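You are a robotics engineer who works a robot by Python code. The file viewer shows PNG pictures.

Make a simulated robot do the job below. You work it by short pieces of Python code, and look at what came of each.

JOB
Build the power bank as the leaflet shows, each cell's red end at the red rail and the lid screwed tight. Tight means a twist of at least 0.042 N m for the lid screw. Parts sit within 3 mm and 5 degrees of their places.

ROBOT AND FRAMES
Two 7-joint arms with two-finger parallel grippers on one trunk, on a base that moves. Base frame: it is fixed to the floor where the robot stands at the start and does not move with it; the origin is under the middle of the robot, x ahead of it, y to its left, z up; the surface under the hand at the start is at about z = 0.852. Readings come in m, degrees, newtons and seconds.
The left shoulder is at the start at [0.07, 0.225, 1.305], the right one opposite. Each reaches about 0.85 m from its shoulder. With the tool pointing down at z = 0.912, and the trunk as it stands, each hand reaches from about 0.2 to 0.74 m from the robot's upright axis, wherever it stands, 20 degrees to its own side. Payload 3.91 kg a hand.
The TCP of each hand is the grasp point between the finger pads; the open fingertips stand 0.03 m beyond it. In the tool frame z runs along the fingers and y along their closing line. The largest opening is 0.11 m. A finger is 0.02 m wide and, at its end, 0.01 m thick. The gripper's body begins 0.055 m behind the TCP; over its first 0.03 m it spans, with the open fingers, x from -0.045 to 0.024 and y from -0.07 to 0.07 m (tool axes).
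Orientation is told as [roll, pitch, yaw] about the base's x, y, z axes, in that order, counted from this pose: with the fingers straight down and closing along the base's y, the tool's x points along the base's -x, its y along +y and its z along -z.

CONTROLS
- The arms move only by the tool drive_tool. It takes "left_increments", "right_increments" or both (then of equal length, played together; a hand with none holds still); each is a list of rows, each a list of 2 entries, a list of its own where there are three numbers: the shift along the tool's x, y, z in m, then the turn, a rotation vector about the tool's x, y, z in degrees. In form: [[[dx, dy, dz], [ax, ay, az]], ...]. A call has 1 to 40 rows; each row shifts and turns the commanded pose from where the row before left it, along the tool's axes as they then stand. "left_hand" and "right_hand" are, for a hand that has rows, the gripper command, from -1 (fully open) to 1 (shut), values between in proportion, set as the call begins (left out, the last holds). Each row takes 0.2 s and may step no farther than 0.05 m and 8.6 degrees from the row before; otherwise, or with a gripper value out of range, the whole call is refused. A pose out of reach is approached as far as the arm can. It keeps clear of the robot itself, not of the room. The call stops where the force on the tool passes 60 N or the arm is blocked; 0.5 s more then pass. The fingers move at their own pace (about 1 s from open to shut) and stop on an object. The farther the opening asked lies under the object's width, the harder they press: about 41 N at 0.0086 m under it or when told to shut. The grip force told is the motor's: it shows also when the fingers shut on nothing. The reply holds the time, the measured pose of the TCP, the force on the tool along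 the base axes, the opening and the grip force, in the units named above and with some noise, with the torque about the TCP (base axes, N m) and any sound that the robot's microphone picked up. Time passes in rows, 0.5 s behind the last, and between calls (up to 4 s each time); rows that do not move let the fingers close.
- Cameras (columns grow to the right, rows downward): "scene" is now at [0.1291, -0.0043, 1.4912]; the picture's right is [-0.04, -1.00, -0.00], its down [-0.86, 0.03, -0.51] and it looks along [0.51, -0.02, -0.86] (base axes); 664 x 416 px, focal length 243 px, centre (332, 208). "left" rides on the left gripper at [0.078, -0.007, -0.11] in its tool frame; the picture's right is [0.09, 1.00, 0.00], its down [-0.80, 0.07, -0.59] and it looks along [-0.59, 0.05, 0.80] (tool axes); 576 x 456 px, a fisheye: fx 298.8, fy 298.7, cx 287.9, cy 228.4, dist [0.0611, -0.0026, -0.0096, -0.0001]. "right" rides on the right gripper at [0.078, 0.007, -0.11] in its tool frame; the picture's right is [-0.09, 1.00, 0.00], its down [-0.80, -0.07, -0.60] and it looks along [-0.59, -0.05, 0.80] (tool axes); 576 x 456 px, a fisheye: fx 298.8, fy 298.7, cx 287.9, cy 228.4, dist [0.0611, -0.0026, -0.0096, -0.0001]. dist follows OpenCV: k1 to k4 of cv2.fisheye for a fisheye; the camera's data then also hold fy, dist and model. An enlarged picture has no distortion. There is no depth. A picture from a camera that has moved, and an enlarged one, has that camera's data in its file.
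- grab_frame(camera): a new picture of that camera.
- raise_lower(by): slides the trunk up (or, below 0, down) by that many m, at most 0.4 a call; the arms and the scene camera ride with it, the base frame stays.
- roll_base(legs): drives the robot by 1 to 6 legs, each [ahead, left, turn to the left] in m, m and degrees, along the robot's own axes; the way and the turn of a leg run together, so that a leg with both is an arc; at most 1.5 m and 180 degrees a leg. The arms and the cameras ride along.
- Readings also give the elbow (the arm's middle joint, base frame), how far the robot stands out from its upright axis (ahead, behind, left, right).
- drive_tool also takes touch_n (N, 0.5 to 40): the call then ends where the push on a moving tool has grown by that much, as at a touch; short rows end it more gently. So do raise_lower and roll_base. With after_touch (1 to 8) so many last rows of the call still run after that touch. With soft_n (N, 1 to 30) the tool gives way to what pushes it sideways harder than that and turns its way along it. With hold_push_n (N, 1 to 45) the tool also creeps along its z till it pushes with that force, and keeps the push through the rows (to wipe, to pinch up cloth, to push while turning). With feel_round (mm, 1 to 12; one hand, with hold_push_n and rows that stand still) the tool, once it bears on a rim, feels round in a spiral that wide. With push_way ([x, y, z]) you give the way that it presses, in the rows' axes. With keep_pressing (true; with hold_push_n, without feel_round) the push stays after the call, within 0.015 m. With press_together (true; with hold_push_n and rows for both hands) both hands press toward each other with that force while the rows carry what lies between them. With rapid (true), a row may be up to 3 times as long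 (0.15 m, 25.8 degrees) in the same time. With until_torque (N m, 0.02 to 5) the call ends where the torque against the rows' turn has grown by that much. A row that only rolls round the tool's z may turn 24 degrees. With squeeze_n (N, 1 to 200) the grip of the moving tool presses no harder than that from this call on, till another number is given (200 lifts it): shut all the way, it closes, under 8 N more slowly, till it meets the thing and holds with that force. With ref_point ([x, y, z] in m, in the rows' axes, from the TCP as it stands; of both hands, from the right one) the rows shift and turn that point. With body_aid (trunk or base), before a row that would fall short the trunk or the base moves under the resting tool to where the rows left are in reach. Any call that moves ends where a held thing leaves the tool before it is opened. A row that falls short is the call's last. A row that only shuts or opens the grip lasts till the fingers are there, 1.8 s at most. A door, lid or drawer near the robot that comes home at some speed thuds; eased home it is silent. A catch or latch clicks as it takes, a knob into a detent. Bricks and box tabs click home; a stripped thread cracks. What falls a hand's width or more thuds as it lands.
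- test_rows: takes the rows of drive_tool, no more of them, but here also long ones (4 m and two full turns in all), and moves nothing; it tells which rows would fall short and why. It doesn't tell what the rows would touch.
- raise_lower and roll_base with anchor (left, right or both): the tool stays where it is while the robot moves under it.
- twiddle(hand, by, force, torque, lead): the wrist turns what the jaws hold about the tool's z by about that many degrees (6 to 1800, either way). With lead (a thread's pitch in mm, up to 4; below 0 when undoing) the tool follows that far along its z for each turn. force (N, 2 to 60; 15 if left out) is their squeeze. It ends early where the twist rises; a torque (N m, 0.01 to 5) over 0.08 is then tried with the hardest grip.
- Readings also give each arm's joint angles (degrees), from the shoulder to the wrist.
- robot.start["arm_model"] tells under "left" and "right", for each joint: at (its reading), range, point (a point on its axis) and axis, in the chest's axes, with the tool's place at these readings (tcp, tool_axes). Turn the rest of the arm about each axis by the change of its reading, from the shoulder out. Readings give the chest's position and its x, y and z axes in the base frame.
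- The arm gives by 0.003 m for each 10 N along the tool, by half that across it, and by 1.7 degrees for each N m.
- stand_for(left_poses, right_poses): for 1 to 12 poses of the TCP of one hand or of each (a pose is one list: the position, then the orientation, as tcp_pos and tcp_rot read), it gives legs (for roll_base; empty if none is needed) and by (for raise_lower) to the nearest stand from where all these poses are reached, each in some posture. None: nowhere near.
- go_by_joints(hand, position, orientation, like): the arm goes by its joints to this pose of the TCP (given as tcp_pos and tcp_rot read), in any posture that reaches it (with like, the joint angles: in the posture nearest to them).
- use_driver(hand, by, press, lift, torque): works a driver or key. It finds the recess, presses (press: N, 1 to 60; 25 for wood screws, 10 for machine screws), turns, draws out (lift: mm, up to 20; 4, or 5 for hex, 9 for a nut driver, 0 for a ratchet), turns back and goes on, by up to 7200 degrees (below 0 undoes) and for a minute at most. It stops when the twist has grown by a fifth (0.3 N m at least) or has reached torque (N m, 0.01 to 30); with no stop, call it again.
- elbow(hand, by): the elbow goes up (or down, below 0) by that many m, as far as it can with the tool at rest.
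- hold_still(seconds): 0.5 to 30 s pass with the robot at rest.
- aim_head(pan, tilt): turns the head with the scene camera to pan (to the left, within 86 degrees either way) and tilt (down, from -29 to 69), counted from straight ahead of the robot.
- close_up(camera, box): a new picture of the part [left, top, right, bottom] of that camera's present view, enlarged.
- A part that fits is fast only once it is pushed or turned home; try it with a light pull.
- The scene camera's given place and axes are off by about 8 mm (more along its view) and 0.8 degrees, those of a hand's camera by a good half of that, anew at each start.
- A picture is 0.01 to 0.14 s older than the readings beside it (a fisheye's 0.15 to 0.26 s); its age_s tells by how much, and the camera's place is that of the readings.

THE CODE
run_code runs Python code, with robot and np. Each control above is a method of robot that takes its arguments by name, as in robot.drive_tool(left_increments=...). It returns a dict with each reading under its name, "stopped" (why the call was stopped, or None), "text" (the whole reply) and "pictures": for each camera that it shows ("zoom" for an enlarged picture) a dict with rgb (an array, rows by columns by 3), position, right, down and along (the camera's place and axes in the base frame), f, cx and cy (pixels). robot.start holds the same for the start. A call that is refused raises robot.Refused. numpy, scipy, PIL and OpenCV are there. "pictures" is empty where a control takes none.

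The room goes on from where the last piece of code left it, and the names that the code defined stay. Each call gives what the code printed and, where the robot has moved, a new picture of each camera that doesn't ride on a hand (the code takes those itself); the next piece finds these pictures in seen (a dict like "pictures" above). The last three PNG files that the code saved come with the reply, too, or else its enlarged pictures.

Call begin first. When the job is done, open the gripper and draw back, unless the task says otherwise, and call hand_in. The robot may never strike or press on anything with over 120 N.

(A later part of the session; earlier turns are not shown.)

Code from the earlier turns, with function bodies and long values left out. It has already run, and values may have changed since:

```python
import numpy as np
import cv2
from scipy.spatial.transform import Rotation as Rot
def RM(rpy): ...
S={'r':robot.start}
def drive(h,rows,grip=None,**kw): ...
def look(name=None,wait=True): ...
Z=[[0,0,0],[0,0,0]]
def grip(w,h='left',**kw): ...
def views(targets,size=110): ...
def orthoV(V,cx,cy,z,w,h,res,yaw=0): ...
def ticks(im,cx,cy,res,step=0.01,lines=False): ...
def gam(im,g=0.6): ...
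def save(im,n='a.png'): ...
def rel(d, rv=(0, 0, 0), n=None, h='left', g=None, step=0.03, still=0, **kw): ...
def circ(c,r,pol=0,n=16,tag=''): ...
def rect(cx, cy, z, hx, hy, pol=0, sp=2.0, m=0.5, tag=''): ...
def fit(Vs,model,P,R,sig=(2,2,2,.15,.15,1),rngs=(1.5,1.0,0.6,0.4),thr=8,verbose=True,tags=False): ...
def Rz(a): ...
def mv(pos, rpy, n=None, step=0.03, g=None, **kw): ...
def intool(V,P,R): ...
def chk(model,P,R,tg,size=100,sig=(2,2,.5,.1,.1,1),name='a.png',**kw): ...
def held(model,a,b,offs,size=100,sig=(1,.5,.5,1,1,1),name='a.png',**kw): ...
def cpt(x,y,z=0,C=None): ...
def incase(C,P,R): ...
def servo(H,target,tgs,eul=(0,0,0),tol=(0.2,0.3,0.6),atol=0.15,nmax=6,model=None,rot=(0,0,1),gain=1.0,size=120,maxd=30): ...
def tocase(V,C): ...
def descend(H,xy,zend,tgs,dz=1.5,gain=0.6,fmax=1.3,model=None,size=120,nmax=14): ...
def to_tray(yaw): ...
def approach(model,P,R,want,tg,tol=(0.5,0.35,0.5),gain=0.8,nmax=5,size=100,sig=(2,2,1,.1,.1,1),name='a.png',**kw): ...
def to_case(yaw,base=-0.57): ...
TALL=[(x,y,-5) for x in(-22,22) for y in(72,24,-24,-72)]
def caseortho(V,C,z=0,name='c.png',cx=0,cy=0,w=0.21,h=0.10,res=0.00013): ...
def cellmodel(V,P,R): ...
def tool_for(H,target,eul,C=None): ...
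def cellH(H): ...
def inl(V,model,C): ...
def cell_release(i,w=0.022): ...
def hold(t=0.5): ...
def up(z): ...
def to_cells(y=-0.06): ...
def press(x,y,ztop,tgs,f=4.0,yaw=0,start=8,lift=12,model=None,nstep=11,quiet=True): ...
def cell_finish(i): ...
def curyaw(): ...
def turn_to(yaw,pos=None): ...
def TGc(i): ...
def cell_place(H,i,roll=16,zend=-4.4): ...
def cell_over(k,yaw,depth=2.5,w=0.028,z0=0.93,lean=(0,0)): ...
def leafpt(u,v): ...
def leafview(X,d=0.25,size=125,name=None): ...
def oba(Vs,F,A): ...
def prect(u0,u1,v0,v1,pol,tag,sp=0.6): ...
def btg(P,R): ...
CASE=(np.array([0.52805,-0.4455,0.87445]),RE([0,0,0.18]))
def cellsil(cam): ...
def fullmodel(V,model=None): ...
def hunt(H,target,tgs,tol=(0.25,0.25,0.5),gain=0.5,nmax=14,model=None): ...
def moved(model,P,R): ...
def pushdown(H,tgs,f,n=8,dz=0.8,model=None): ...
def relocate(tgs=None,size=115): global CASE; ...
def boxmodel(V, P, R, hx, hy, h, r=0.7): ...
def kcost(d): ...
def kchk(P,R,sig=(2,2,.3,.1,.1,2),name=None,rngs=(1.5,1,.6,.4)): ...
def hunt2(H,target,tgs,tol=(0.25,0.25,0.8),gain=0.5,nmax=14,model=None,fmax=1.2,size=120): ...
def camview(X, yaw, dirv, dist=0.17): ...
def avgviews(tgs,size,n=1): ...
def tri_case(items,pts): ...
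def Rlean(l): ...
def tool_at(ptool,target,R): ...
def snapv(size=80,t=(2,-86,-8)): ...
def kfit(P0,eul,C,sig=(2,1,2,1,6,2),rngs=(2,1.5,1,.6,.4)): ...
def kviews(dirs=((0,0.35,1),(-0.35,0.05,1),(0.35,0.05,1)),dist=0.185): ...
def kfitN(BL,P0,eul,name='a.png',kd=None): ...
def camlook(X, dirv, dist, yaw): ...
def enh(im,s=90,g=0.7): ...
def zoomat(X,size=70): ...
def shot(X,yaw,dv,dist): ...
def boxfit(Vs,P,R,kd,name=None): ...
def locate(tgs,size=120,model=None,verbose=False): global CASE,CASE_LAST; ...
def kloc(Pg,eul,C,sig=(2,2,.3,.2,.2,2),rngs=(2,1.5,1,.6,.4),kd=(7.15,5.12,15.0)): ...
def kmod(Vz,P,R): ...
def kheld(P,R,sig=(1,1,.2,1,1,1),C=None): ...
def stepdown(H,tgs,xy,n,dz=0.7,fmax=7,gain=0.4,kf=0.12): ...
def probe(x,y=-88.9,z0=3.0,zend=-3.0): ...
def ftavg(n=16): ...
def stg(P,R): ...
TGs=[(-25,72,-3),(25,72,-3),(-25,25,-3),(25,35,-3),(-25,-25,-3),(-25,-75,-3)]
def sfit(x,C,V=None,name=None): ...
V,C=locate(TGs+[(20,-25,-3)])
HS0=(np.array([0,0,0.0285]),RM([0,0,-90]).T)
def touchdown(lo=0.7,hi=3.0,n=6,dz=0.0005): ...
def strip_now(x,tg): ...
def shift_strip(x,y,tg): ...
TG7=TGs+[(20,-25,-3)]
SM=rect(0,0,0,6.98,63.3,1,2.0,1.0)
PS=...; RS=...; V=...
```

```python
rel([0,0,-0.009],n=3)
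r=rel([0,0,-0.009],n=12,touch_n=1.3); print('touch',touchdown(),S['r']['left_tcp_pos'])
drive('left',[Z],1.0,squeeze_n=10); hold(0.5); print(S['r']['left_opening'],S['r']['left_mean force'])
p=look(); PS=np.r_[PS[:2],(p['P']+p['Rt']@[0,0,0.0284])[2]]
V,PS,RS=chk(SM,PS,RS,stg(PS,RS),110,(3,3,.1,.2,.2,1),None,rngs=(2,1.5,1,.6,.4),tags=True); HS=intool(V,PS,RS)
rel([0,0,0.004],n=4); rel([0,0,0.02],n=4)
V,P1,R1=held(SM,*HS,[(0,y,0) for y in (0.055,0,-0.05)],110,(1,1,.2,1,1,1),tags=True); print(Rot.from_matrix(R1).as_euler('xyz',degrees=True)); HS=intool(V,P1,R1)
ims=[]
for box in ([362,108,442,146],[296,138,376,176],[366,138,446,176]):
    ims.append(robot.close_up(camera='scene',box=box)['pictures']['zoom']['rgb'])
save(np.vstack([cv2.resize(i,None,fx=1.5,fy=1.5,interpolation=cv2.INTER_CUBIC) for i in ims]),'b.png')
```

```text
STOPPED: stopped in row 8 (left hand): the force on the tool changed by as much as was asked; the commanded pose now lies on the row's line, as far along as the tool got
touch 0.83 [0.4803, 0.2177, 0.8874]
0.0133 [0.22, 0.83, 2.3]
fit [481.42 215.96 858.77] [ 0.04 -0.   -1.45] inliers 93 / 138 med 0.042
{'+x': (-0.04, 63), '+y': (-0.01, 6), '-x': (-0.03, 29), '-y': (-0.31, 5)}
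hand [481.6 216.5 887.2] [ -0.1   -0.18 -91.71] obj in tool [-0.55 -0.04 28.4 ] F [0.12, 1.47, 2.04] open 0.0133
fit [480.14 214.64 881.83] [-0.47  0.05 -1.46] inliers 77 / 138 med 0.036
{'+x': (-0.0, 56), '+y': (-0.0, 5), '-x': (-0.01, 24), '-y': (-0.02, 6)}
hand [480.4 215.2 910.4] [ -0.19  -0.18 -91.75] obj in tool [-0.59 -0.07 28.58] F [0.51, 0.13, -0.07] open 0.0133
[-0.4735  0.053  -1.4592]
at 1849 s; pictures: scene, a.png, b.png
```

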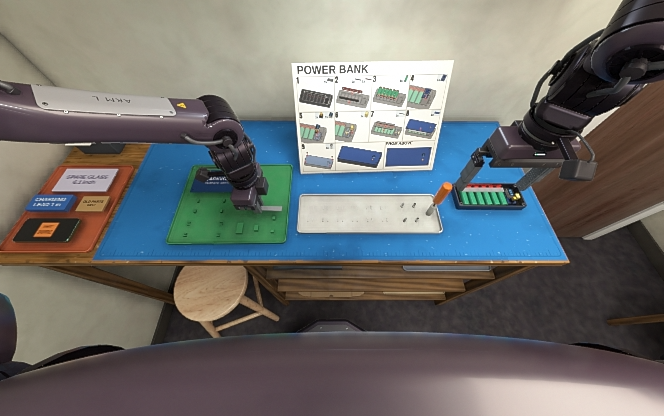

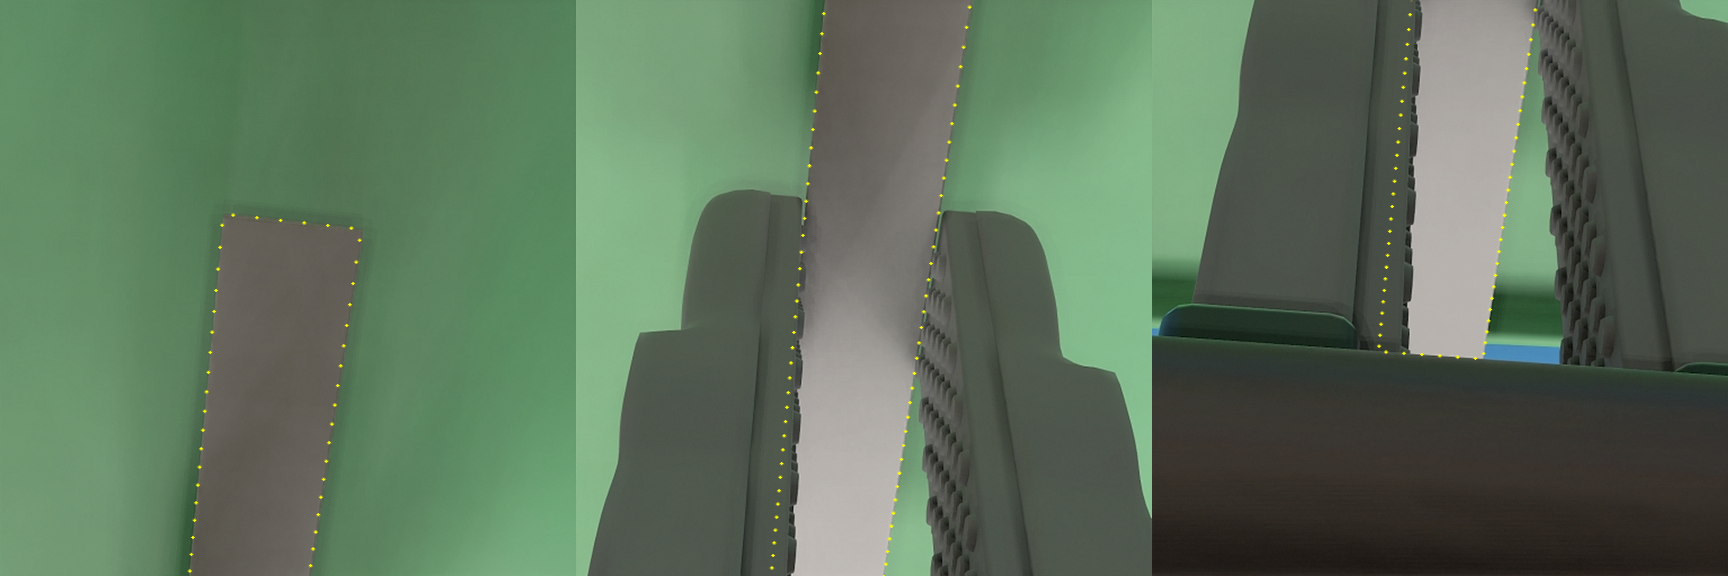

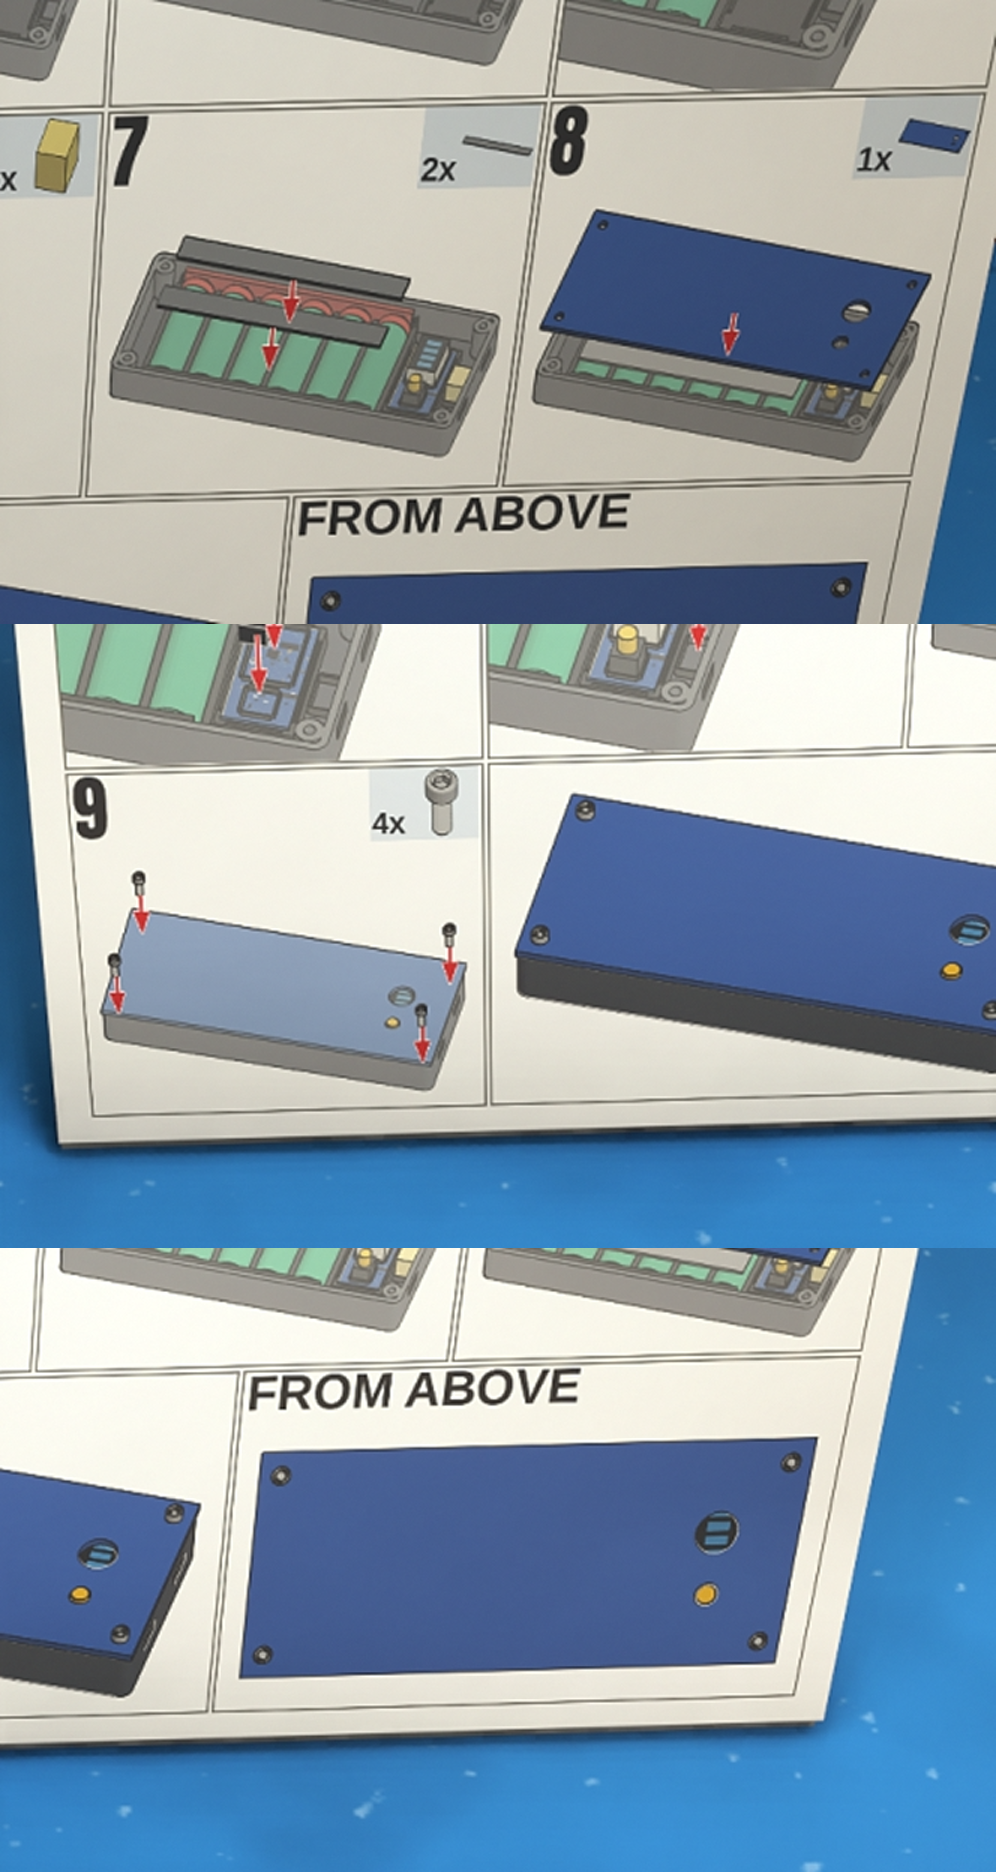

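```python
HS=(np.array([HS[0][0],0.0,0.0284]),HS[1])
to_case(-90,-0.57)
P,R=tool_for(HS,(-16.8,14.7,45),(0,0,0)); mv([P[0],P[1],1.08],R); mv(P,R); hold(1.0)
TG8=[(-25,72,-3),(25,72,-3),(-28,35,-3),(25,25,-3),(25,-25,-3),(25,-75,-3)]
V,C=relocate(TG8,120)
V,C,Po,Ro=servo(HS,(-16.8,14.7,12),TG8,rot=(1,1,1),gain=0.9,atol=0.3,nmax=3,tol=(0.6,0.6,2),maxd=45)
Vh,P1,R1=held(SM,*HS,[(0,y,0) for y in (0.055,0,-0.05)],110,(1,1,.3,1,1,1),name=None,tags=True); print(incase(C,P1,R1))
x,y=-16.8,14.9
V,C,Po,Ro=descend(HS,(x,y),1.2,TG8,dz=2.5,gain=0.5,fmax=1.1,nmax=8)
hunt2(HS,(x,y,0.6),TG8,tol=(0.35,0.35,0.9),gain=0.5,nmax=12)
for k in range(3):
    V,C,Po,Ro=descend(HS,(x,y),-1.5,TG8,dz=0.6,gain=0.35,fmax=0.9,nmax=8); a=incase(C,Po,Ro)[0]
    if np.hypot(a[0]-x,a[1]-y)<0.6: break
    rel([0,0,0.0015]); hunt2(HS,(x,y,0.4),TG8,tol=(0.35,0.35,0.9),gain=0.5,nmax=8)
caseortho(V,C,-0.7,'b.png')
```

```text
base [0.003, -0.5526, 0.3] None
relocate [288, 288, 287, 285, 284, 283, 210, 208] [ 529.57 -448.6   874.12] [-0.1   0.06 -0.42]
0 obj [-18.88  15.98  44.54] [-0.13 -0.17  0.12] case dev [ 0.   0.  -0.2] F [0.07, -0.13, -0.07]
1 obj [-17.98  14.1   15.33] [-0.06 -0.16  0.14] case dev [-0.1  0.2 -0.2] F [-0.17, 0.19, 0.0]
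2 obj [-16.43  14.38  13.16] [-0.18 -0.14  0.12] case dev [-0.1 -0.2  0.2] F [0.22, -0.14, 0.02]
fit [ 512.95 -434.34  887.68] [ 0.05 -0.21 -0.36] inliers 100 / 138 med 0.038
{'+x': (-0.0, 63), '+y': (-0.0, 6), '-x': (-0.01, 28), '-y': (0.0, 6)}
hand [ 513.  -433.8  916.1] [  0.01   0.14 -90.61] obj in tool [-0.64 -0.04 28.41] F [0.26, 0.12, -0.37] open 0.0133
(array([-16.48,  14.38,  13.2 ]), array([ 0.02, -0.2 ,  0.08]))
0 obj [-16.56  14.39  13.24] [-0.16 -0.13  0.05] case dev [-0.  -0.1  0.1] F [0.27, -0.24, 0.32]
1 obj [-16.46  15.53  10.71] [-0.15 -0.13  0.07] case dev [0.2 0.1 0.6] F [0.29, -0.67, 0.27]
2 obj [-16.33  14.55   7.53] [-0.11 -0.19  0.12] case dev [ 0.1 -0.1 -0. ] F [-0.04, -0.05, 0.06]
3 obj [-16.58  14.89   4.8 ] [-0.08 -0.18  0.11] case dev [-0.3  0.2 -0.2] F [-0.16, 0.18, 0.47]
4 obj [-16.46  15.03   2.32] [-0.11 -0.16  0.15] case dev [ 0.1 -0.6 -0. ] F [-0.06, 0.07, -0.08]
5 obj [-17.3   14.1    0.71] [-0.07 -0.16  0.16] case dev [-0.4  0.4 -0.4] F [0.08, 0.24, 0.14]
0 [-17.28  14.13   0.75] [-0.05 -0.16  0.16] [-0.23  0.2  -0.3 ]
1 [-16.21  14.29   1.23] [-0.08 -0.19  0.1 ] [-0.04 -0.07 -0.03]
2 [-16.11  15.36   0.41] [-0.03 -0.16  0.12] [ 0.06  0.13 -0.38]
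3 [-16.09  15.39   0.41] [-0.03 -0.16  0.14] [ 0.01 -0.14 -0.48]
4 [-17.57  13.95   0.88] [-0.04 -0.17  0.14] [ 0.13 -0.01  0.  ]
5 [-17.48  15.05   1.14] [-0.07 -0.19  0.13] [-0.12 -0.41 -0.07]
6 [-17.48  15.07   1.14] [-0.07 -0.19  0.14] [-0.01 -0.04  0.27]
7 [-16.29  15.24   0.45] [-0.07 -0.2   0.15] [-0.1  -0.03 -0.01]
8 [-16.35  15.22   0.44] [-0.07 -0.19  0.14] [-0.14  0.47 -0.09]
9 [-17.25  15.28   0.84] [-0.04 -0.18  0.14] [ 0.01 -0.2  -0.12]
10 [-17.24  15.31   0.85] [-0.04 -0.18  0.14] [ 0.29  0.25 -0.11]
11 [-16.32  15.02   0.45] [-0.08 -0.17  0.11] [ 0.01 -0.15 -0.16]
0 obj [-16.29  15.01   0.46] [-0.07 -0.17  0.12] case dev [-0.4 -0.   0.4] F [-0.15, 0.03, 0.06]
1 obj [-17.14  14.11  -0.3 ] [ 0.   -0.19  0.15] case dev [ 0.   0.6 -0. ] F [-0.1, -0.24, -0.08]
2 obj [-17.11  14.04  -0.27] [ 0.   -0.19  0.18] case dev [-0.   0.3 -0. ] F [-0.12, 0.04, 0.0]
3 obj [-16.91  14.94  -0.46] [-0.14 -0.12  0.16] case dev [ 0.1 -0.2  0.3] F [-0.08, -1.71, 2.07]
at 1886 s; pictures: scene, b.png
```

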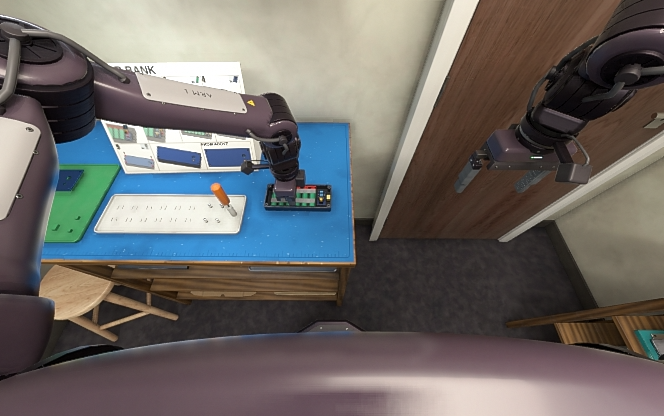

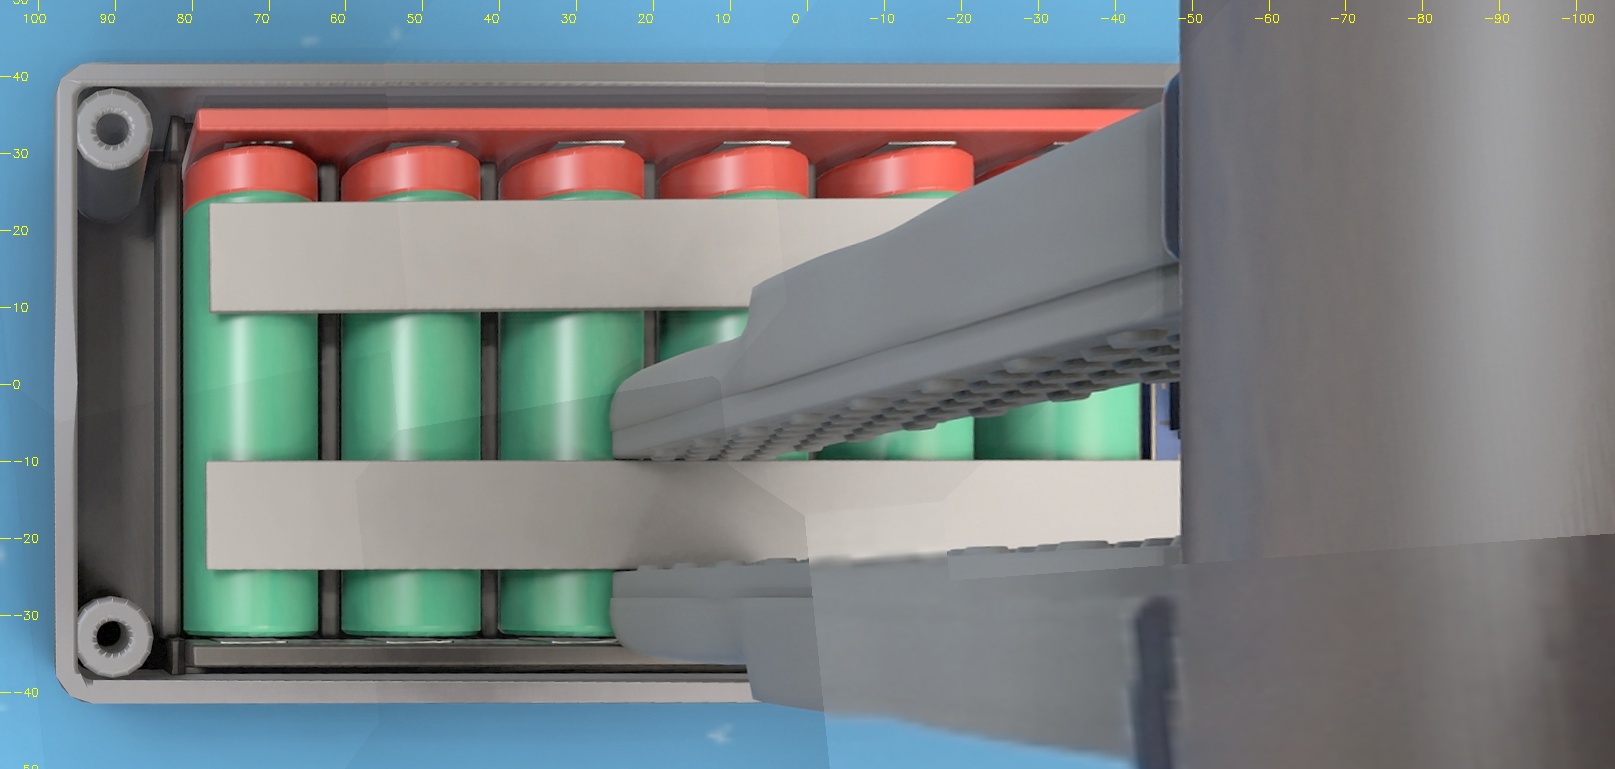

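```python
rel([0,-0.0003,0.0004]); grip(0.018); hold(0.5); rel([0,0,0.012],n=4); grip(0.04); rel([0,0,0.02],n=2); grip(0.11)
mv(cpt(0,-50,70),CASE[1]@RM([0,0,-90])); hold(1.0)
V,C=locate(TALL,110,verbose=True)
for x in (16.8,-16.8):
    P,R=fit([V],SM,cpt(x,14.5,-0.45,C),C[1],sig=(2,2,.3,.2,.2,1),rngs=(2,1.5,1,.6,.4),verbose=False,tags=True); print('strip',incase(C,P,R))
caseortho(V,C,-0.7,'b.png'); VFIN=(V,C)
```

```text
case [ 528.86 -449.06  874.29] [-0.1  0.  -0.4] inliers 488 [488, 488, 230, 488, 327, 487, 309, 317, 226, 288]
{'+x': (-0.01, 54), '-x': (-0.01, 53), '-y': (-0.01, 6)}
strip (array([16.99, 13.96, -0.42]), array([-0.01, -0.01,  0.41]))
{'+x': (-0.0, 52), '-x': (-0.0, 49), '-y': (0.0, 6)}
strip (array([-16.88,  14.69,  -0.45]), array([0.  , 0.  , 0.08]))
at 1895 s; pictures: scene, b.png
```

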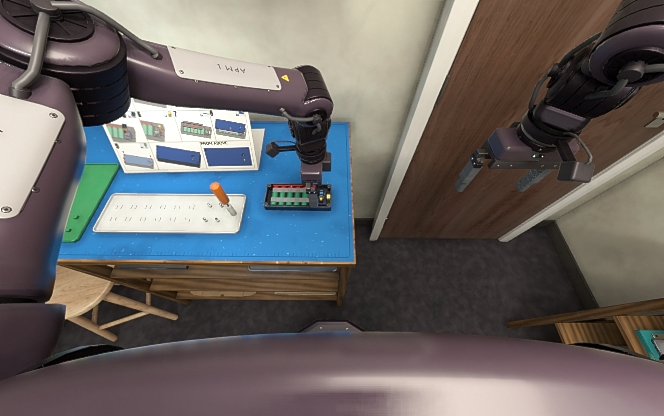

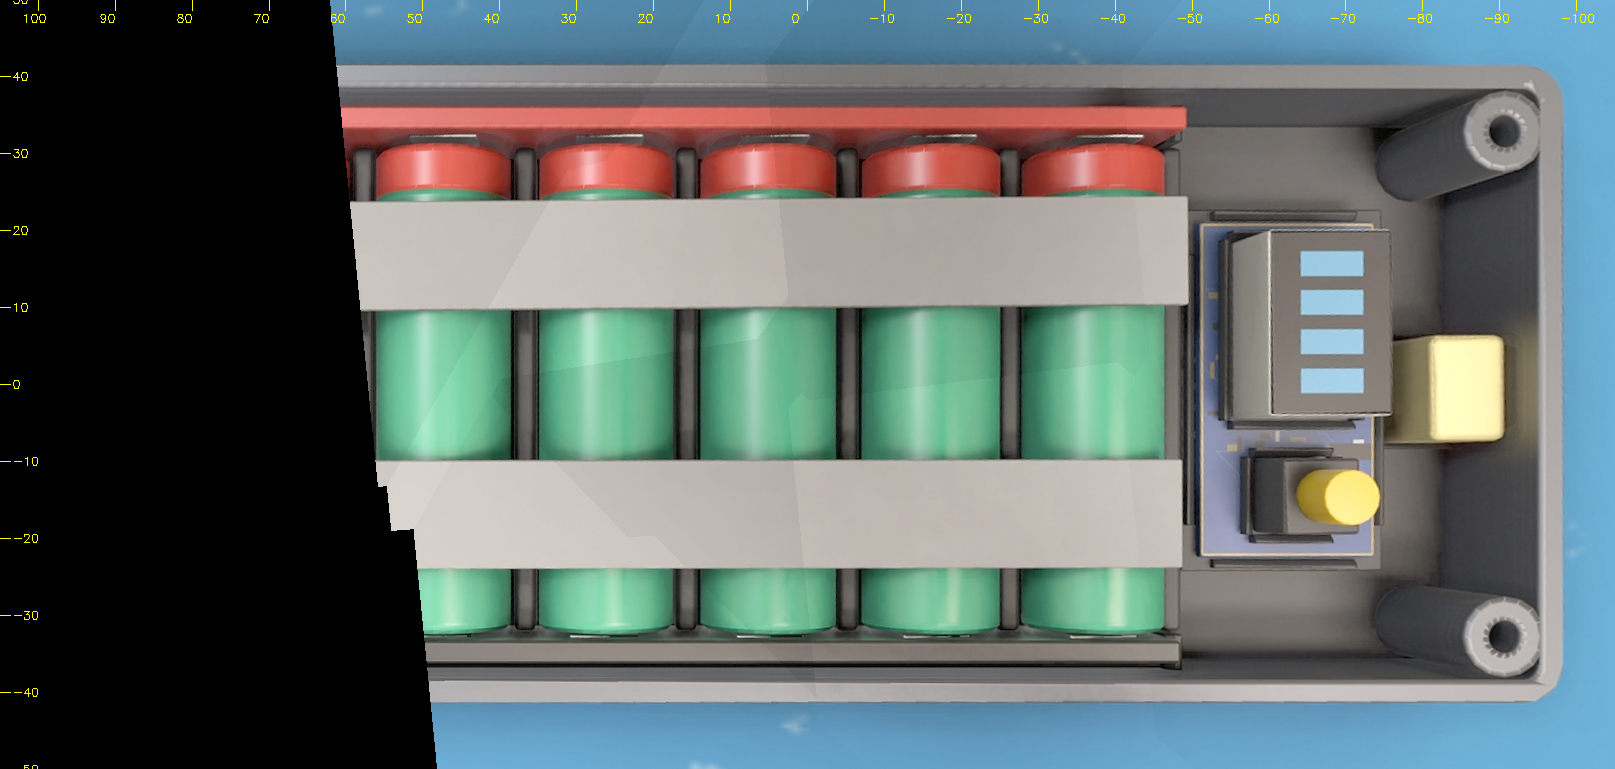

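```python
to_tray(-90); grip(0.11)
TL=[[0.586+dx,0.338+dy,0.866] for dx in (-0.025,0.025) for dy in (-0.078,-0.026,0.026,0.078)]
VL=[]
for pos in ([0.593,0.345,0.99],[0.50,0.33,0.99],[0.62,0.39,0.975]):
    mv(pos,[0,0,-90]); hold(1.0); VL.append(views(TL,110))
A=(0.586,0.338,0.866,0.215,0.10,0.00013)
save(np.vstack([ticks(gam(orthoV(V,*A),0.8),A[0],A[1],A[5]) for V in VL[:2]]),'a.png'); save(gam(orthoV(VL[2],*A),0.8),'b.png'); print(orthoV(VL[0],*A).shape)
```

```text
base [-0.0022, -0.0208, 0.8] None
(769, 1654, 3)
at 1912 s; pictures: scene, a.png, b.png
```

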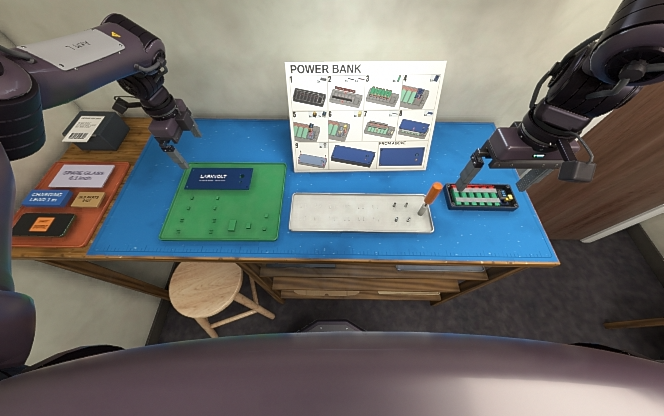

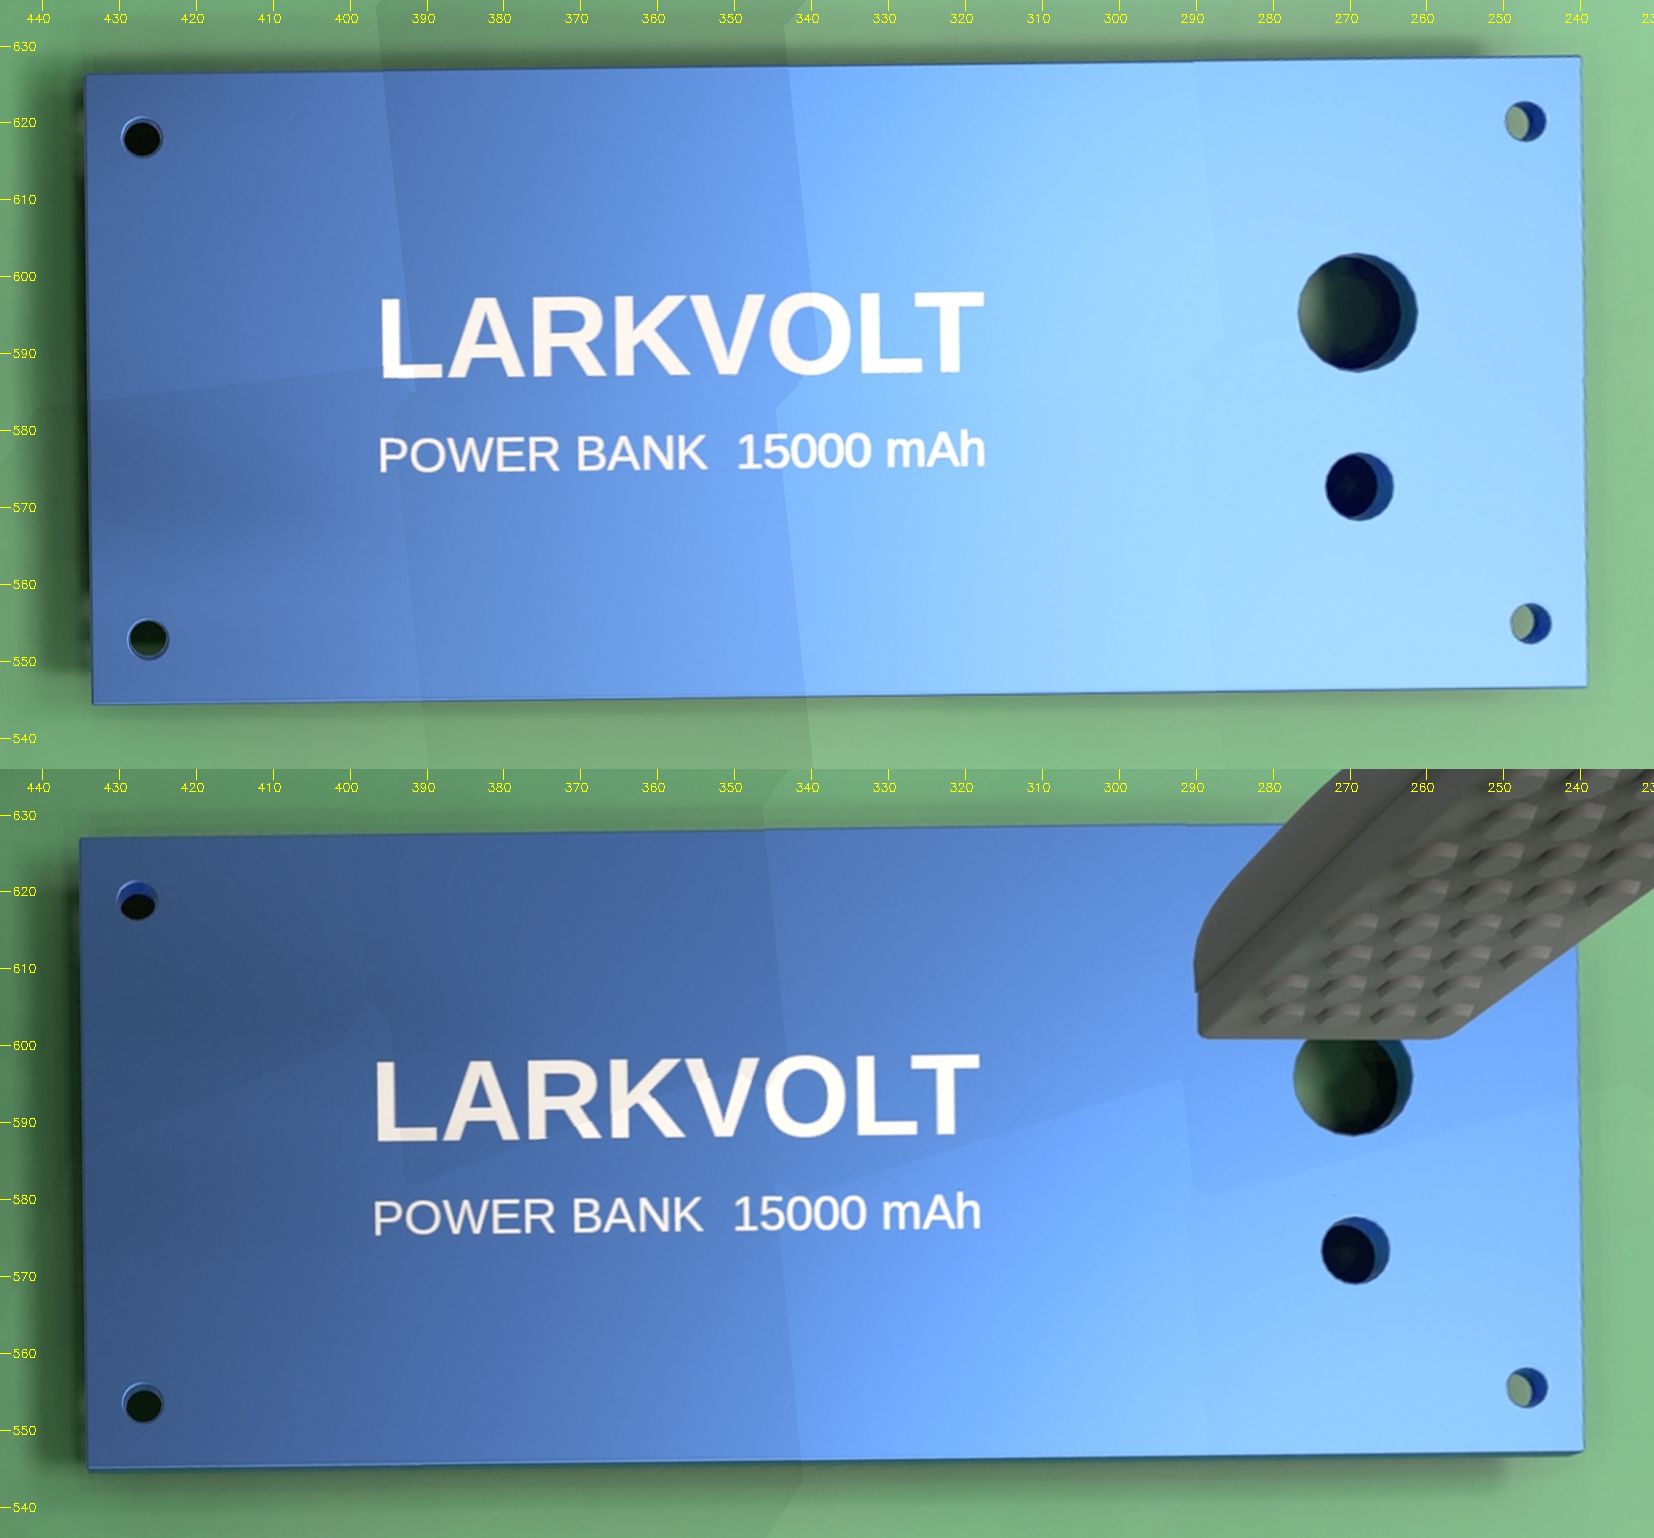

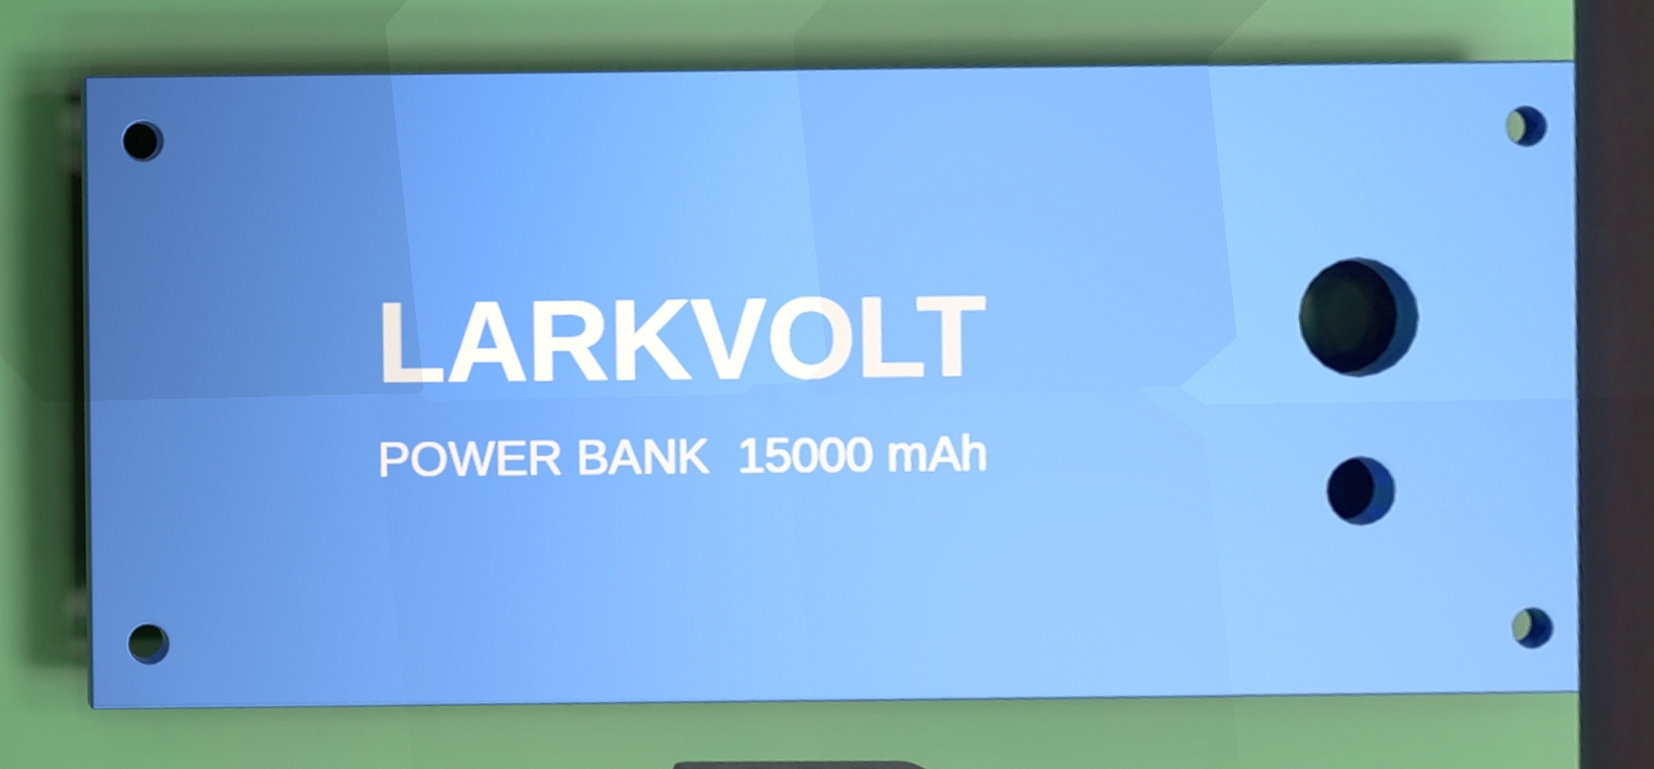

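```python
HOLES=[(32.7,90.25),(-32.7,90.25),(-32.7,-90.25),(32.7,-90.25)]
LM0=rect(0,0,0,41.1,97.55,0,2.5,1.5)
for hx,hy in HOLES: LM0+=circ((hx,hy,0),2.68,-1,16,'h')
LM0+=circ((8.06,-68.1,0),7.75,-1,28,'big')+circ((-14.75,-68.05,0),4.45,-1,20,'small')
PL,RL=fit([VL[0]],LM0,np.array([0.586,0.3367,0.866]),Rz(0.68),sig=(2,2,2,.2,.2,1),rngs=(1.5,1,.6,.4),tags=True)
# add the lettering to the model
Vl=tocase(VL[0],(PL,RL)); res=0.00005; im=orthoV(Vl,0.0,0.02,0,0.09,0.035,res); g=cv2.GaussianBlur(im[...,0].astype(np.float32),(0,0),1.5)
bg=cv2.medianBlur(im[...,0],151).astype(np.float32); m=((g-bg)/(250-bg)>0.5).astype(np.uint8)
cs,_=cv2.findContours(m,cv2.RETR_LIST,cv2.CHAIN_APPROX_NONE); H_,W_=m.shape; TXT=[]
for c in cs:
    c=c[:,0,:].astype(float)
    if len(c)<300 or c[:,1].mean()>H_/2+40: continue
    Q=np.c_[-(c[:,1]-(H_-1)/2)*res,0.02-(c[:,0]-(W_-1)/2)*res,np.zeros(len(c))]
    for i in range(0,len(c),36):
        a,b,mid=Q[(i-10)%len(c)],Q[(i+10)%len(c)],Q[i]
        if np.linalg.norm((a+b)/2-mid)>0.00006: continue
        t=(b-a)/np.linalg.norm(b-a); n=np.cross([0,0,1],t); q=mid+n*0.0002
        inside=m[int(round(-q[0]/res+(H_-1)/2)),int(round((0.02-q[1])/res+(W_-1)/2))]
        TXT.append((mid-(1 if inside else -1)*n*0.000025,t,1 if inside else -1,'txt'))
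print(len(TXT)); LM=LM0+TXT
for V in VL: fit([V],LM,PL,RL,sig=(2,2,2,.2,.2,1),rngs=(1.5,1,.6,.4),tags=True)
grip(0.094)
def ltg(P,R): return [P+R@np.array([x,y,0])/1000 for x,y in ((-25,75),(25,75),(-22,25),(22,25),(0,-50))]
mv([PL[0],PL[1],0.95],[0,0,-89.3]); mv([PL[0],PL[1],0.915],[0,0,-89.3])
V,PL,RL=approach(LM,PL,RL,(0,0,38),ltg(PL,RL),size=130,sig=(3,3,2,.2,.2,1),rngs=(2.5,1.5,1,.6,.4),tags=True,tol=(0.7,0.5,1))
print(intool(V,PL,RL)[0]*1000,Rot.from_matrix(intool(V,PL,RL)[1]).as_euler('xyz',degrees=True))
```

```text
fit [586.5  336.29 864.91] [ 0.02 -0.04  0.7 ] inliers 317 / 330 med 0.041
{'+x': (0.01, 77), '+y': (-0.03, 32), '-x': (0.01, 77), '-y': (0.0, 32), 'big': (-0.01, 28), 'h': (0.02, 62), 'small': (0.0, 20)}
code174:8: RuntimeWarning: divide by zero encountered in divide
  bg=cv2.medianBlur(im[...,0],151).astype(np.float32); m=((g-bg)/(250-bg)>0.5).astype(np.uint8)
148
fit [586.5  336.29 864.9 ] [ 0.02 -0.07  0.7 ] inliers 453 / 478 med 0.038
{'+x': (0.01, 77), '+y': (-0.03, 32), '-x': (0.01, 77), '-y': (0.0, 32), 'big': (-0.01, 28), 'h': (0.03, 62), 'small': (-0.0, 20), 'txt': (-0.0, 147)}
fit [587.37 337.19 865.57] [0.21 0.02 0.75] inliers 378 / 478 med 0.052
{'+x': (0.04, 64), '+y': (-0.06, 32), '-x': (0.0, 77), '-y': (0.04, 27), 'big': (-0.01, 22), 'h': (0.13, 48), 'small': (-0.0, 20), 'txt': (0.04, 147)}
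fit [585.87 336.07 865.13] [ 0.02 -0.08  0.66] inliers 418 / 478 med 0.047
{'+x': (0.01, 77), '+y': (-0.04, 32), '-x': (0.04, 77), 'big': (0.0, 28), 'h': (0.04, 64), 'small': (-0.02, 20), 'txt': (-0.05, 147)}
{'+x': (0.02, 73), '+y': (-0.41, 32), '-x': (0.02, 73), 'big': (0.02, 28), 'h': (0.05, 34), 'small': (-0.0, 20), 'txt': (-0.02, 147)}
hand [587.2 337.5 917.3] [ -0.09  -0.26 -89.39] obj in tool [-0.64 -0.27 51.94] F [-0.02, 0.13, -0.15] open 0.0954
    obj [586.8 336.7 865.3] [0.06 0.01 0.66]
{'+x': (0.01, 63), '+y': (-0.35, 32), '-x': (0.03, 68), 'big': (0.02, 23), 'h': (0.15, 29), 'small': (0.01, 20), 'txt': (-0.01, 147)}
hand [586.  335.6 903.2] [  0.22  -0.29 -89.43] obj in tool [ 0.09  0.41 37.73] F [-0.04, 0.18, -0.03] open 0.098
    obj [586.5 335.6 865.4] [ 0.13 -0.05  0.65]
[ 0.091   0.4133 37.7304] [-179.7127   -0.1108   89.7311]
at 1919 s; pictures: scene, a.png
```

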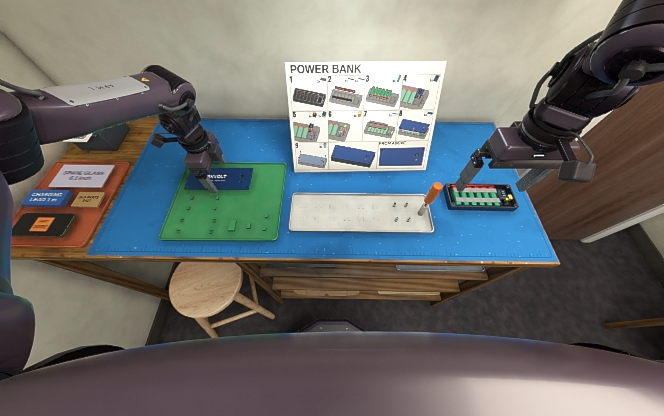

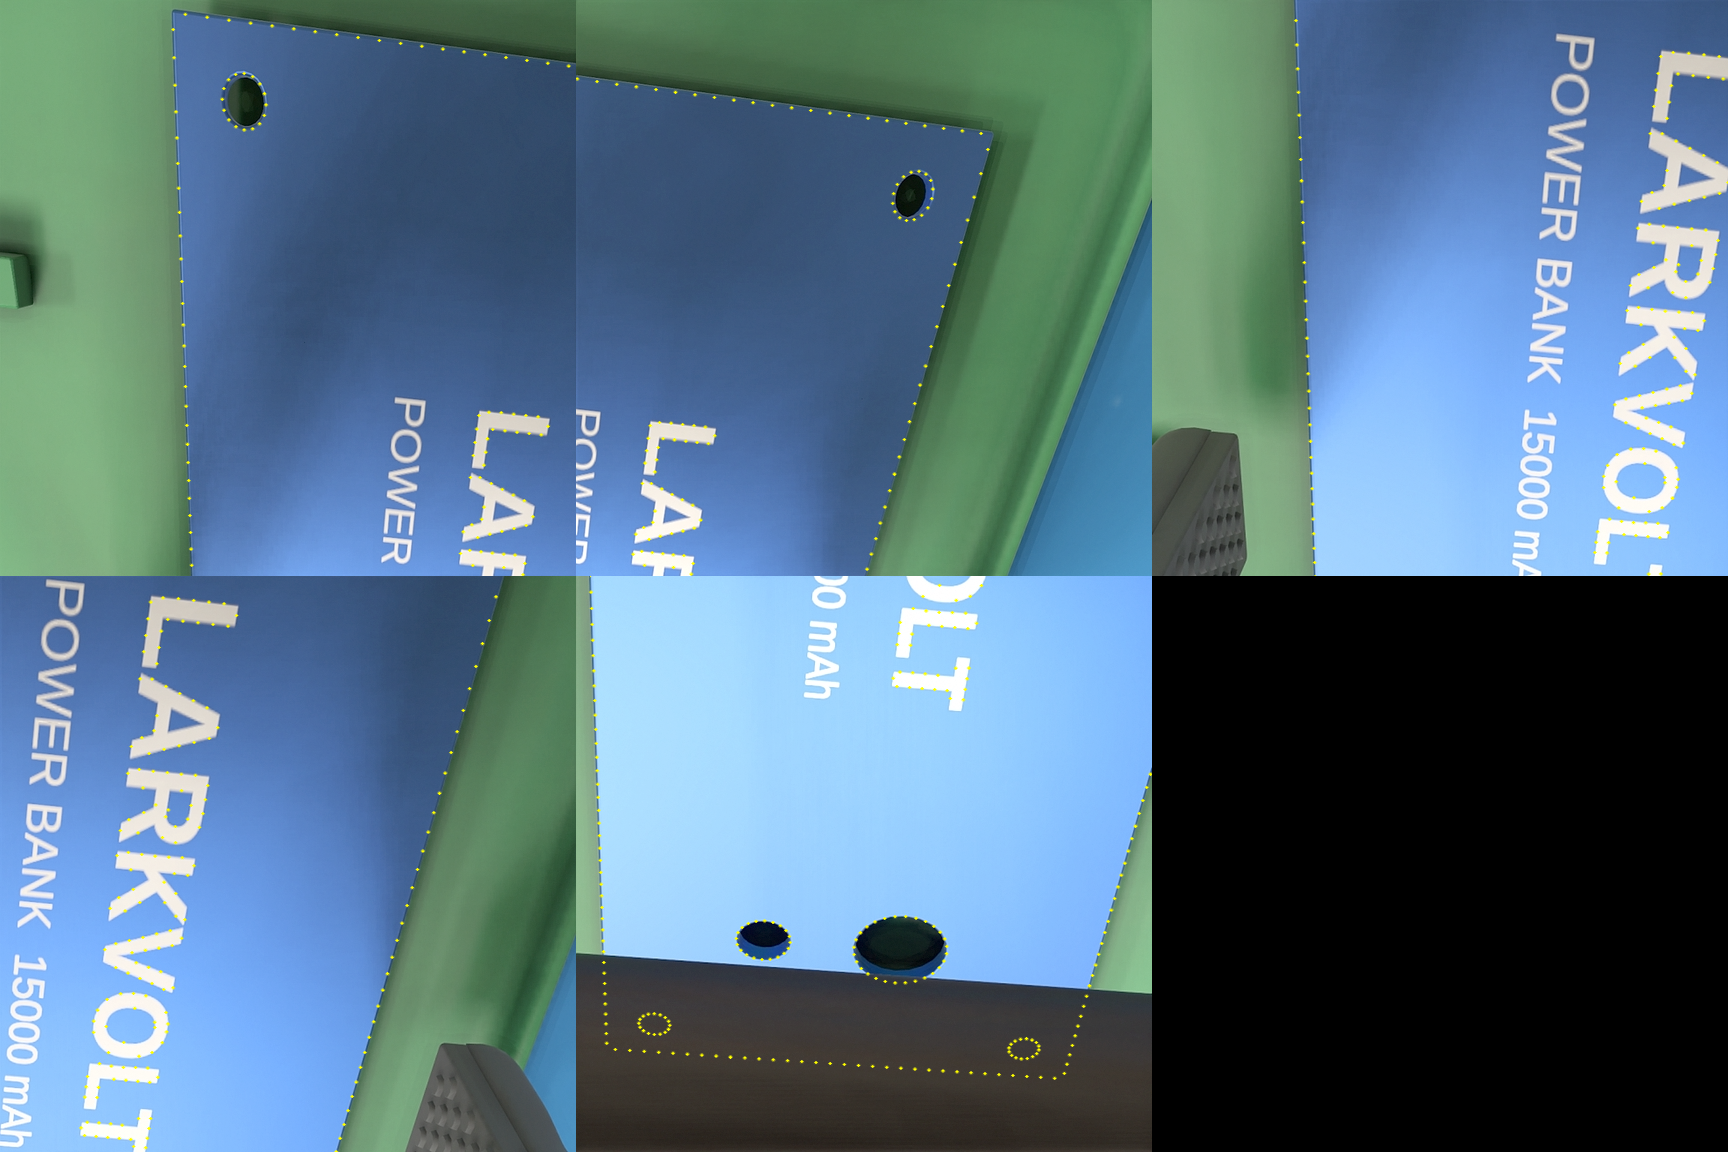

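```python
grip(0.090); hold(0.5); print(S['r']['left_opening'])
rel([0,0,0],RL@np.zeros(3)) if False else None
V,PL,RL=approach(LM,PL,RL,(0,0,27.8),ltg(PL,RL),size=130,sig=(3,3,2,.2,.2,1),rngs=(1.5,1,.6,.4),tol=(1.0,0.6,0.25),gain=0.55,nmax=10,name=None)
print(intool(V,PL,RL)[0]*1000,Rot.from_matrix(intool(V,PL,RL)[1]).as_euler('xyz',degrees=True),S['r']['left_opening'])
```

```text
0.0922
hand [585.4 336.1 903. ] [ -0.13  -0.34 -89.52] obj in tool [ 0.12  0.42 37.73] F [0.01, -0.15, -0.29] open 0.0923
    obj [585.7 336.1 865.2] [ 0.18 -0.1   0.56]
hand [586.  336.2 893. ] [  0.11  -0.36 -89.42] obj in tool [ 0.72  0.11 27.01] F [-0.17, -0.62, 0.06] open 0.0925
    obj [586.1 336.8 866. ] [ 0.19 -0.17  0.62]
hand [586.4 336.6 893.2] [  0.19  -0.36 -89.42] obj in tool [ 0.26  0.22 27.26] F [0.62, -0.65, 0.24] open 0.0904
    obj [586.7 336.7 866. ] [ 0.17 -0.15  0.64]
hand [585.7 336.3 894.4] [  0.19  -0.31 -89.45] obj in tool [-0.43  0.92 28.43] F [0.32, 0.16, -0.25] open 0.0904
    obj [586.7 335.8 866. ] [ 0.24 -0.13  0.57]
hand [585.6 336.9 893.9] [  0.14  -0.35 -89.44] obj in tool [-0.42  0.51 27.31] F [-0.22, 0.28, 0.05] open 0.0904
    obj [586.1 336.4 866.6] [ 0.25 -0.14  0.61]
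hand [585.2 337.  893.8] [  0.09  -0.34 -89.44] obj in tool [-0.51  0.44 27.44] F [-0.18, -0.19, -0.12] open 0.0904
    obj [585.6 336.4 866.4] [ 0.23 -0.11  0.59]
hand [585.2 337.1 894.1] [  0.15  -0.34 -89.43] obj in tool [-0.54  0.88 27.49] F [0.19, -0.12, -0.05] open 0.0904
    obj [586.2 336.5 866.6] [ 0.24 -0.12  0.6 ]
hand [585.7 337.1 894.1] [  0.1   -0.35 -89.44] obj in tool [-0.55  0.39 27.52] F [0.06, 0.5, -0.18] open 0.0904
    obj [586.1 336.4 866.6] [ 0.25 -0.14  0.61]
hand [586.  336.7 894. ] [  0.19  -0.35 -89.46] obj in tool [-0.62 -0.1  27.55] F [-0.38, 0.47, 0.14] open 0.0904
    obj [585.9 336.  866.5] [ 0.21 -0.14  0.6 ]
[-0.6191 -0.1023 27.5537] [-179.575     0.       89.7512] 0.0904
at 1929 s; pictures: scene, 8160_zoom.png, 8161_zoom.png, 8162_zoom.png
```

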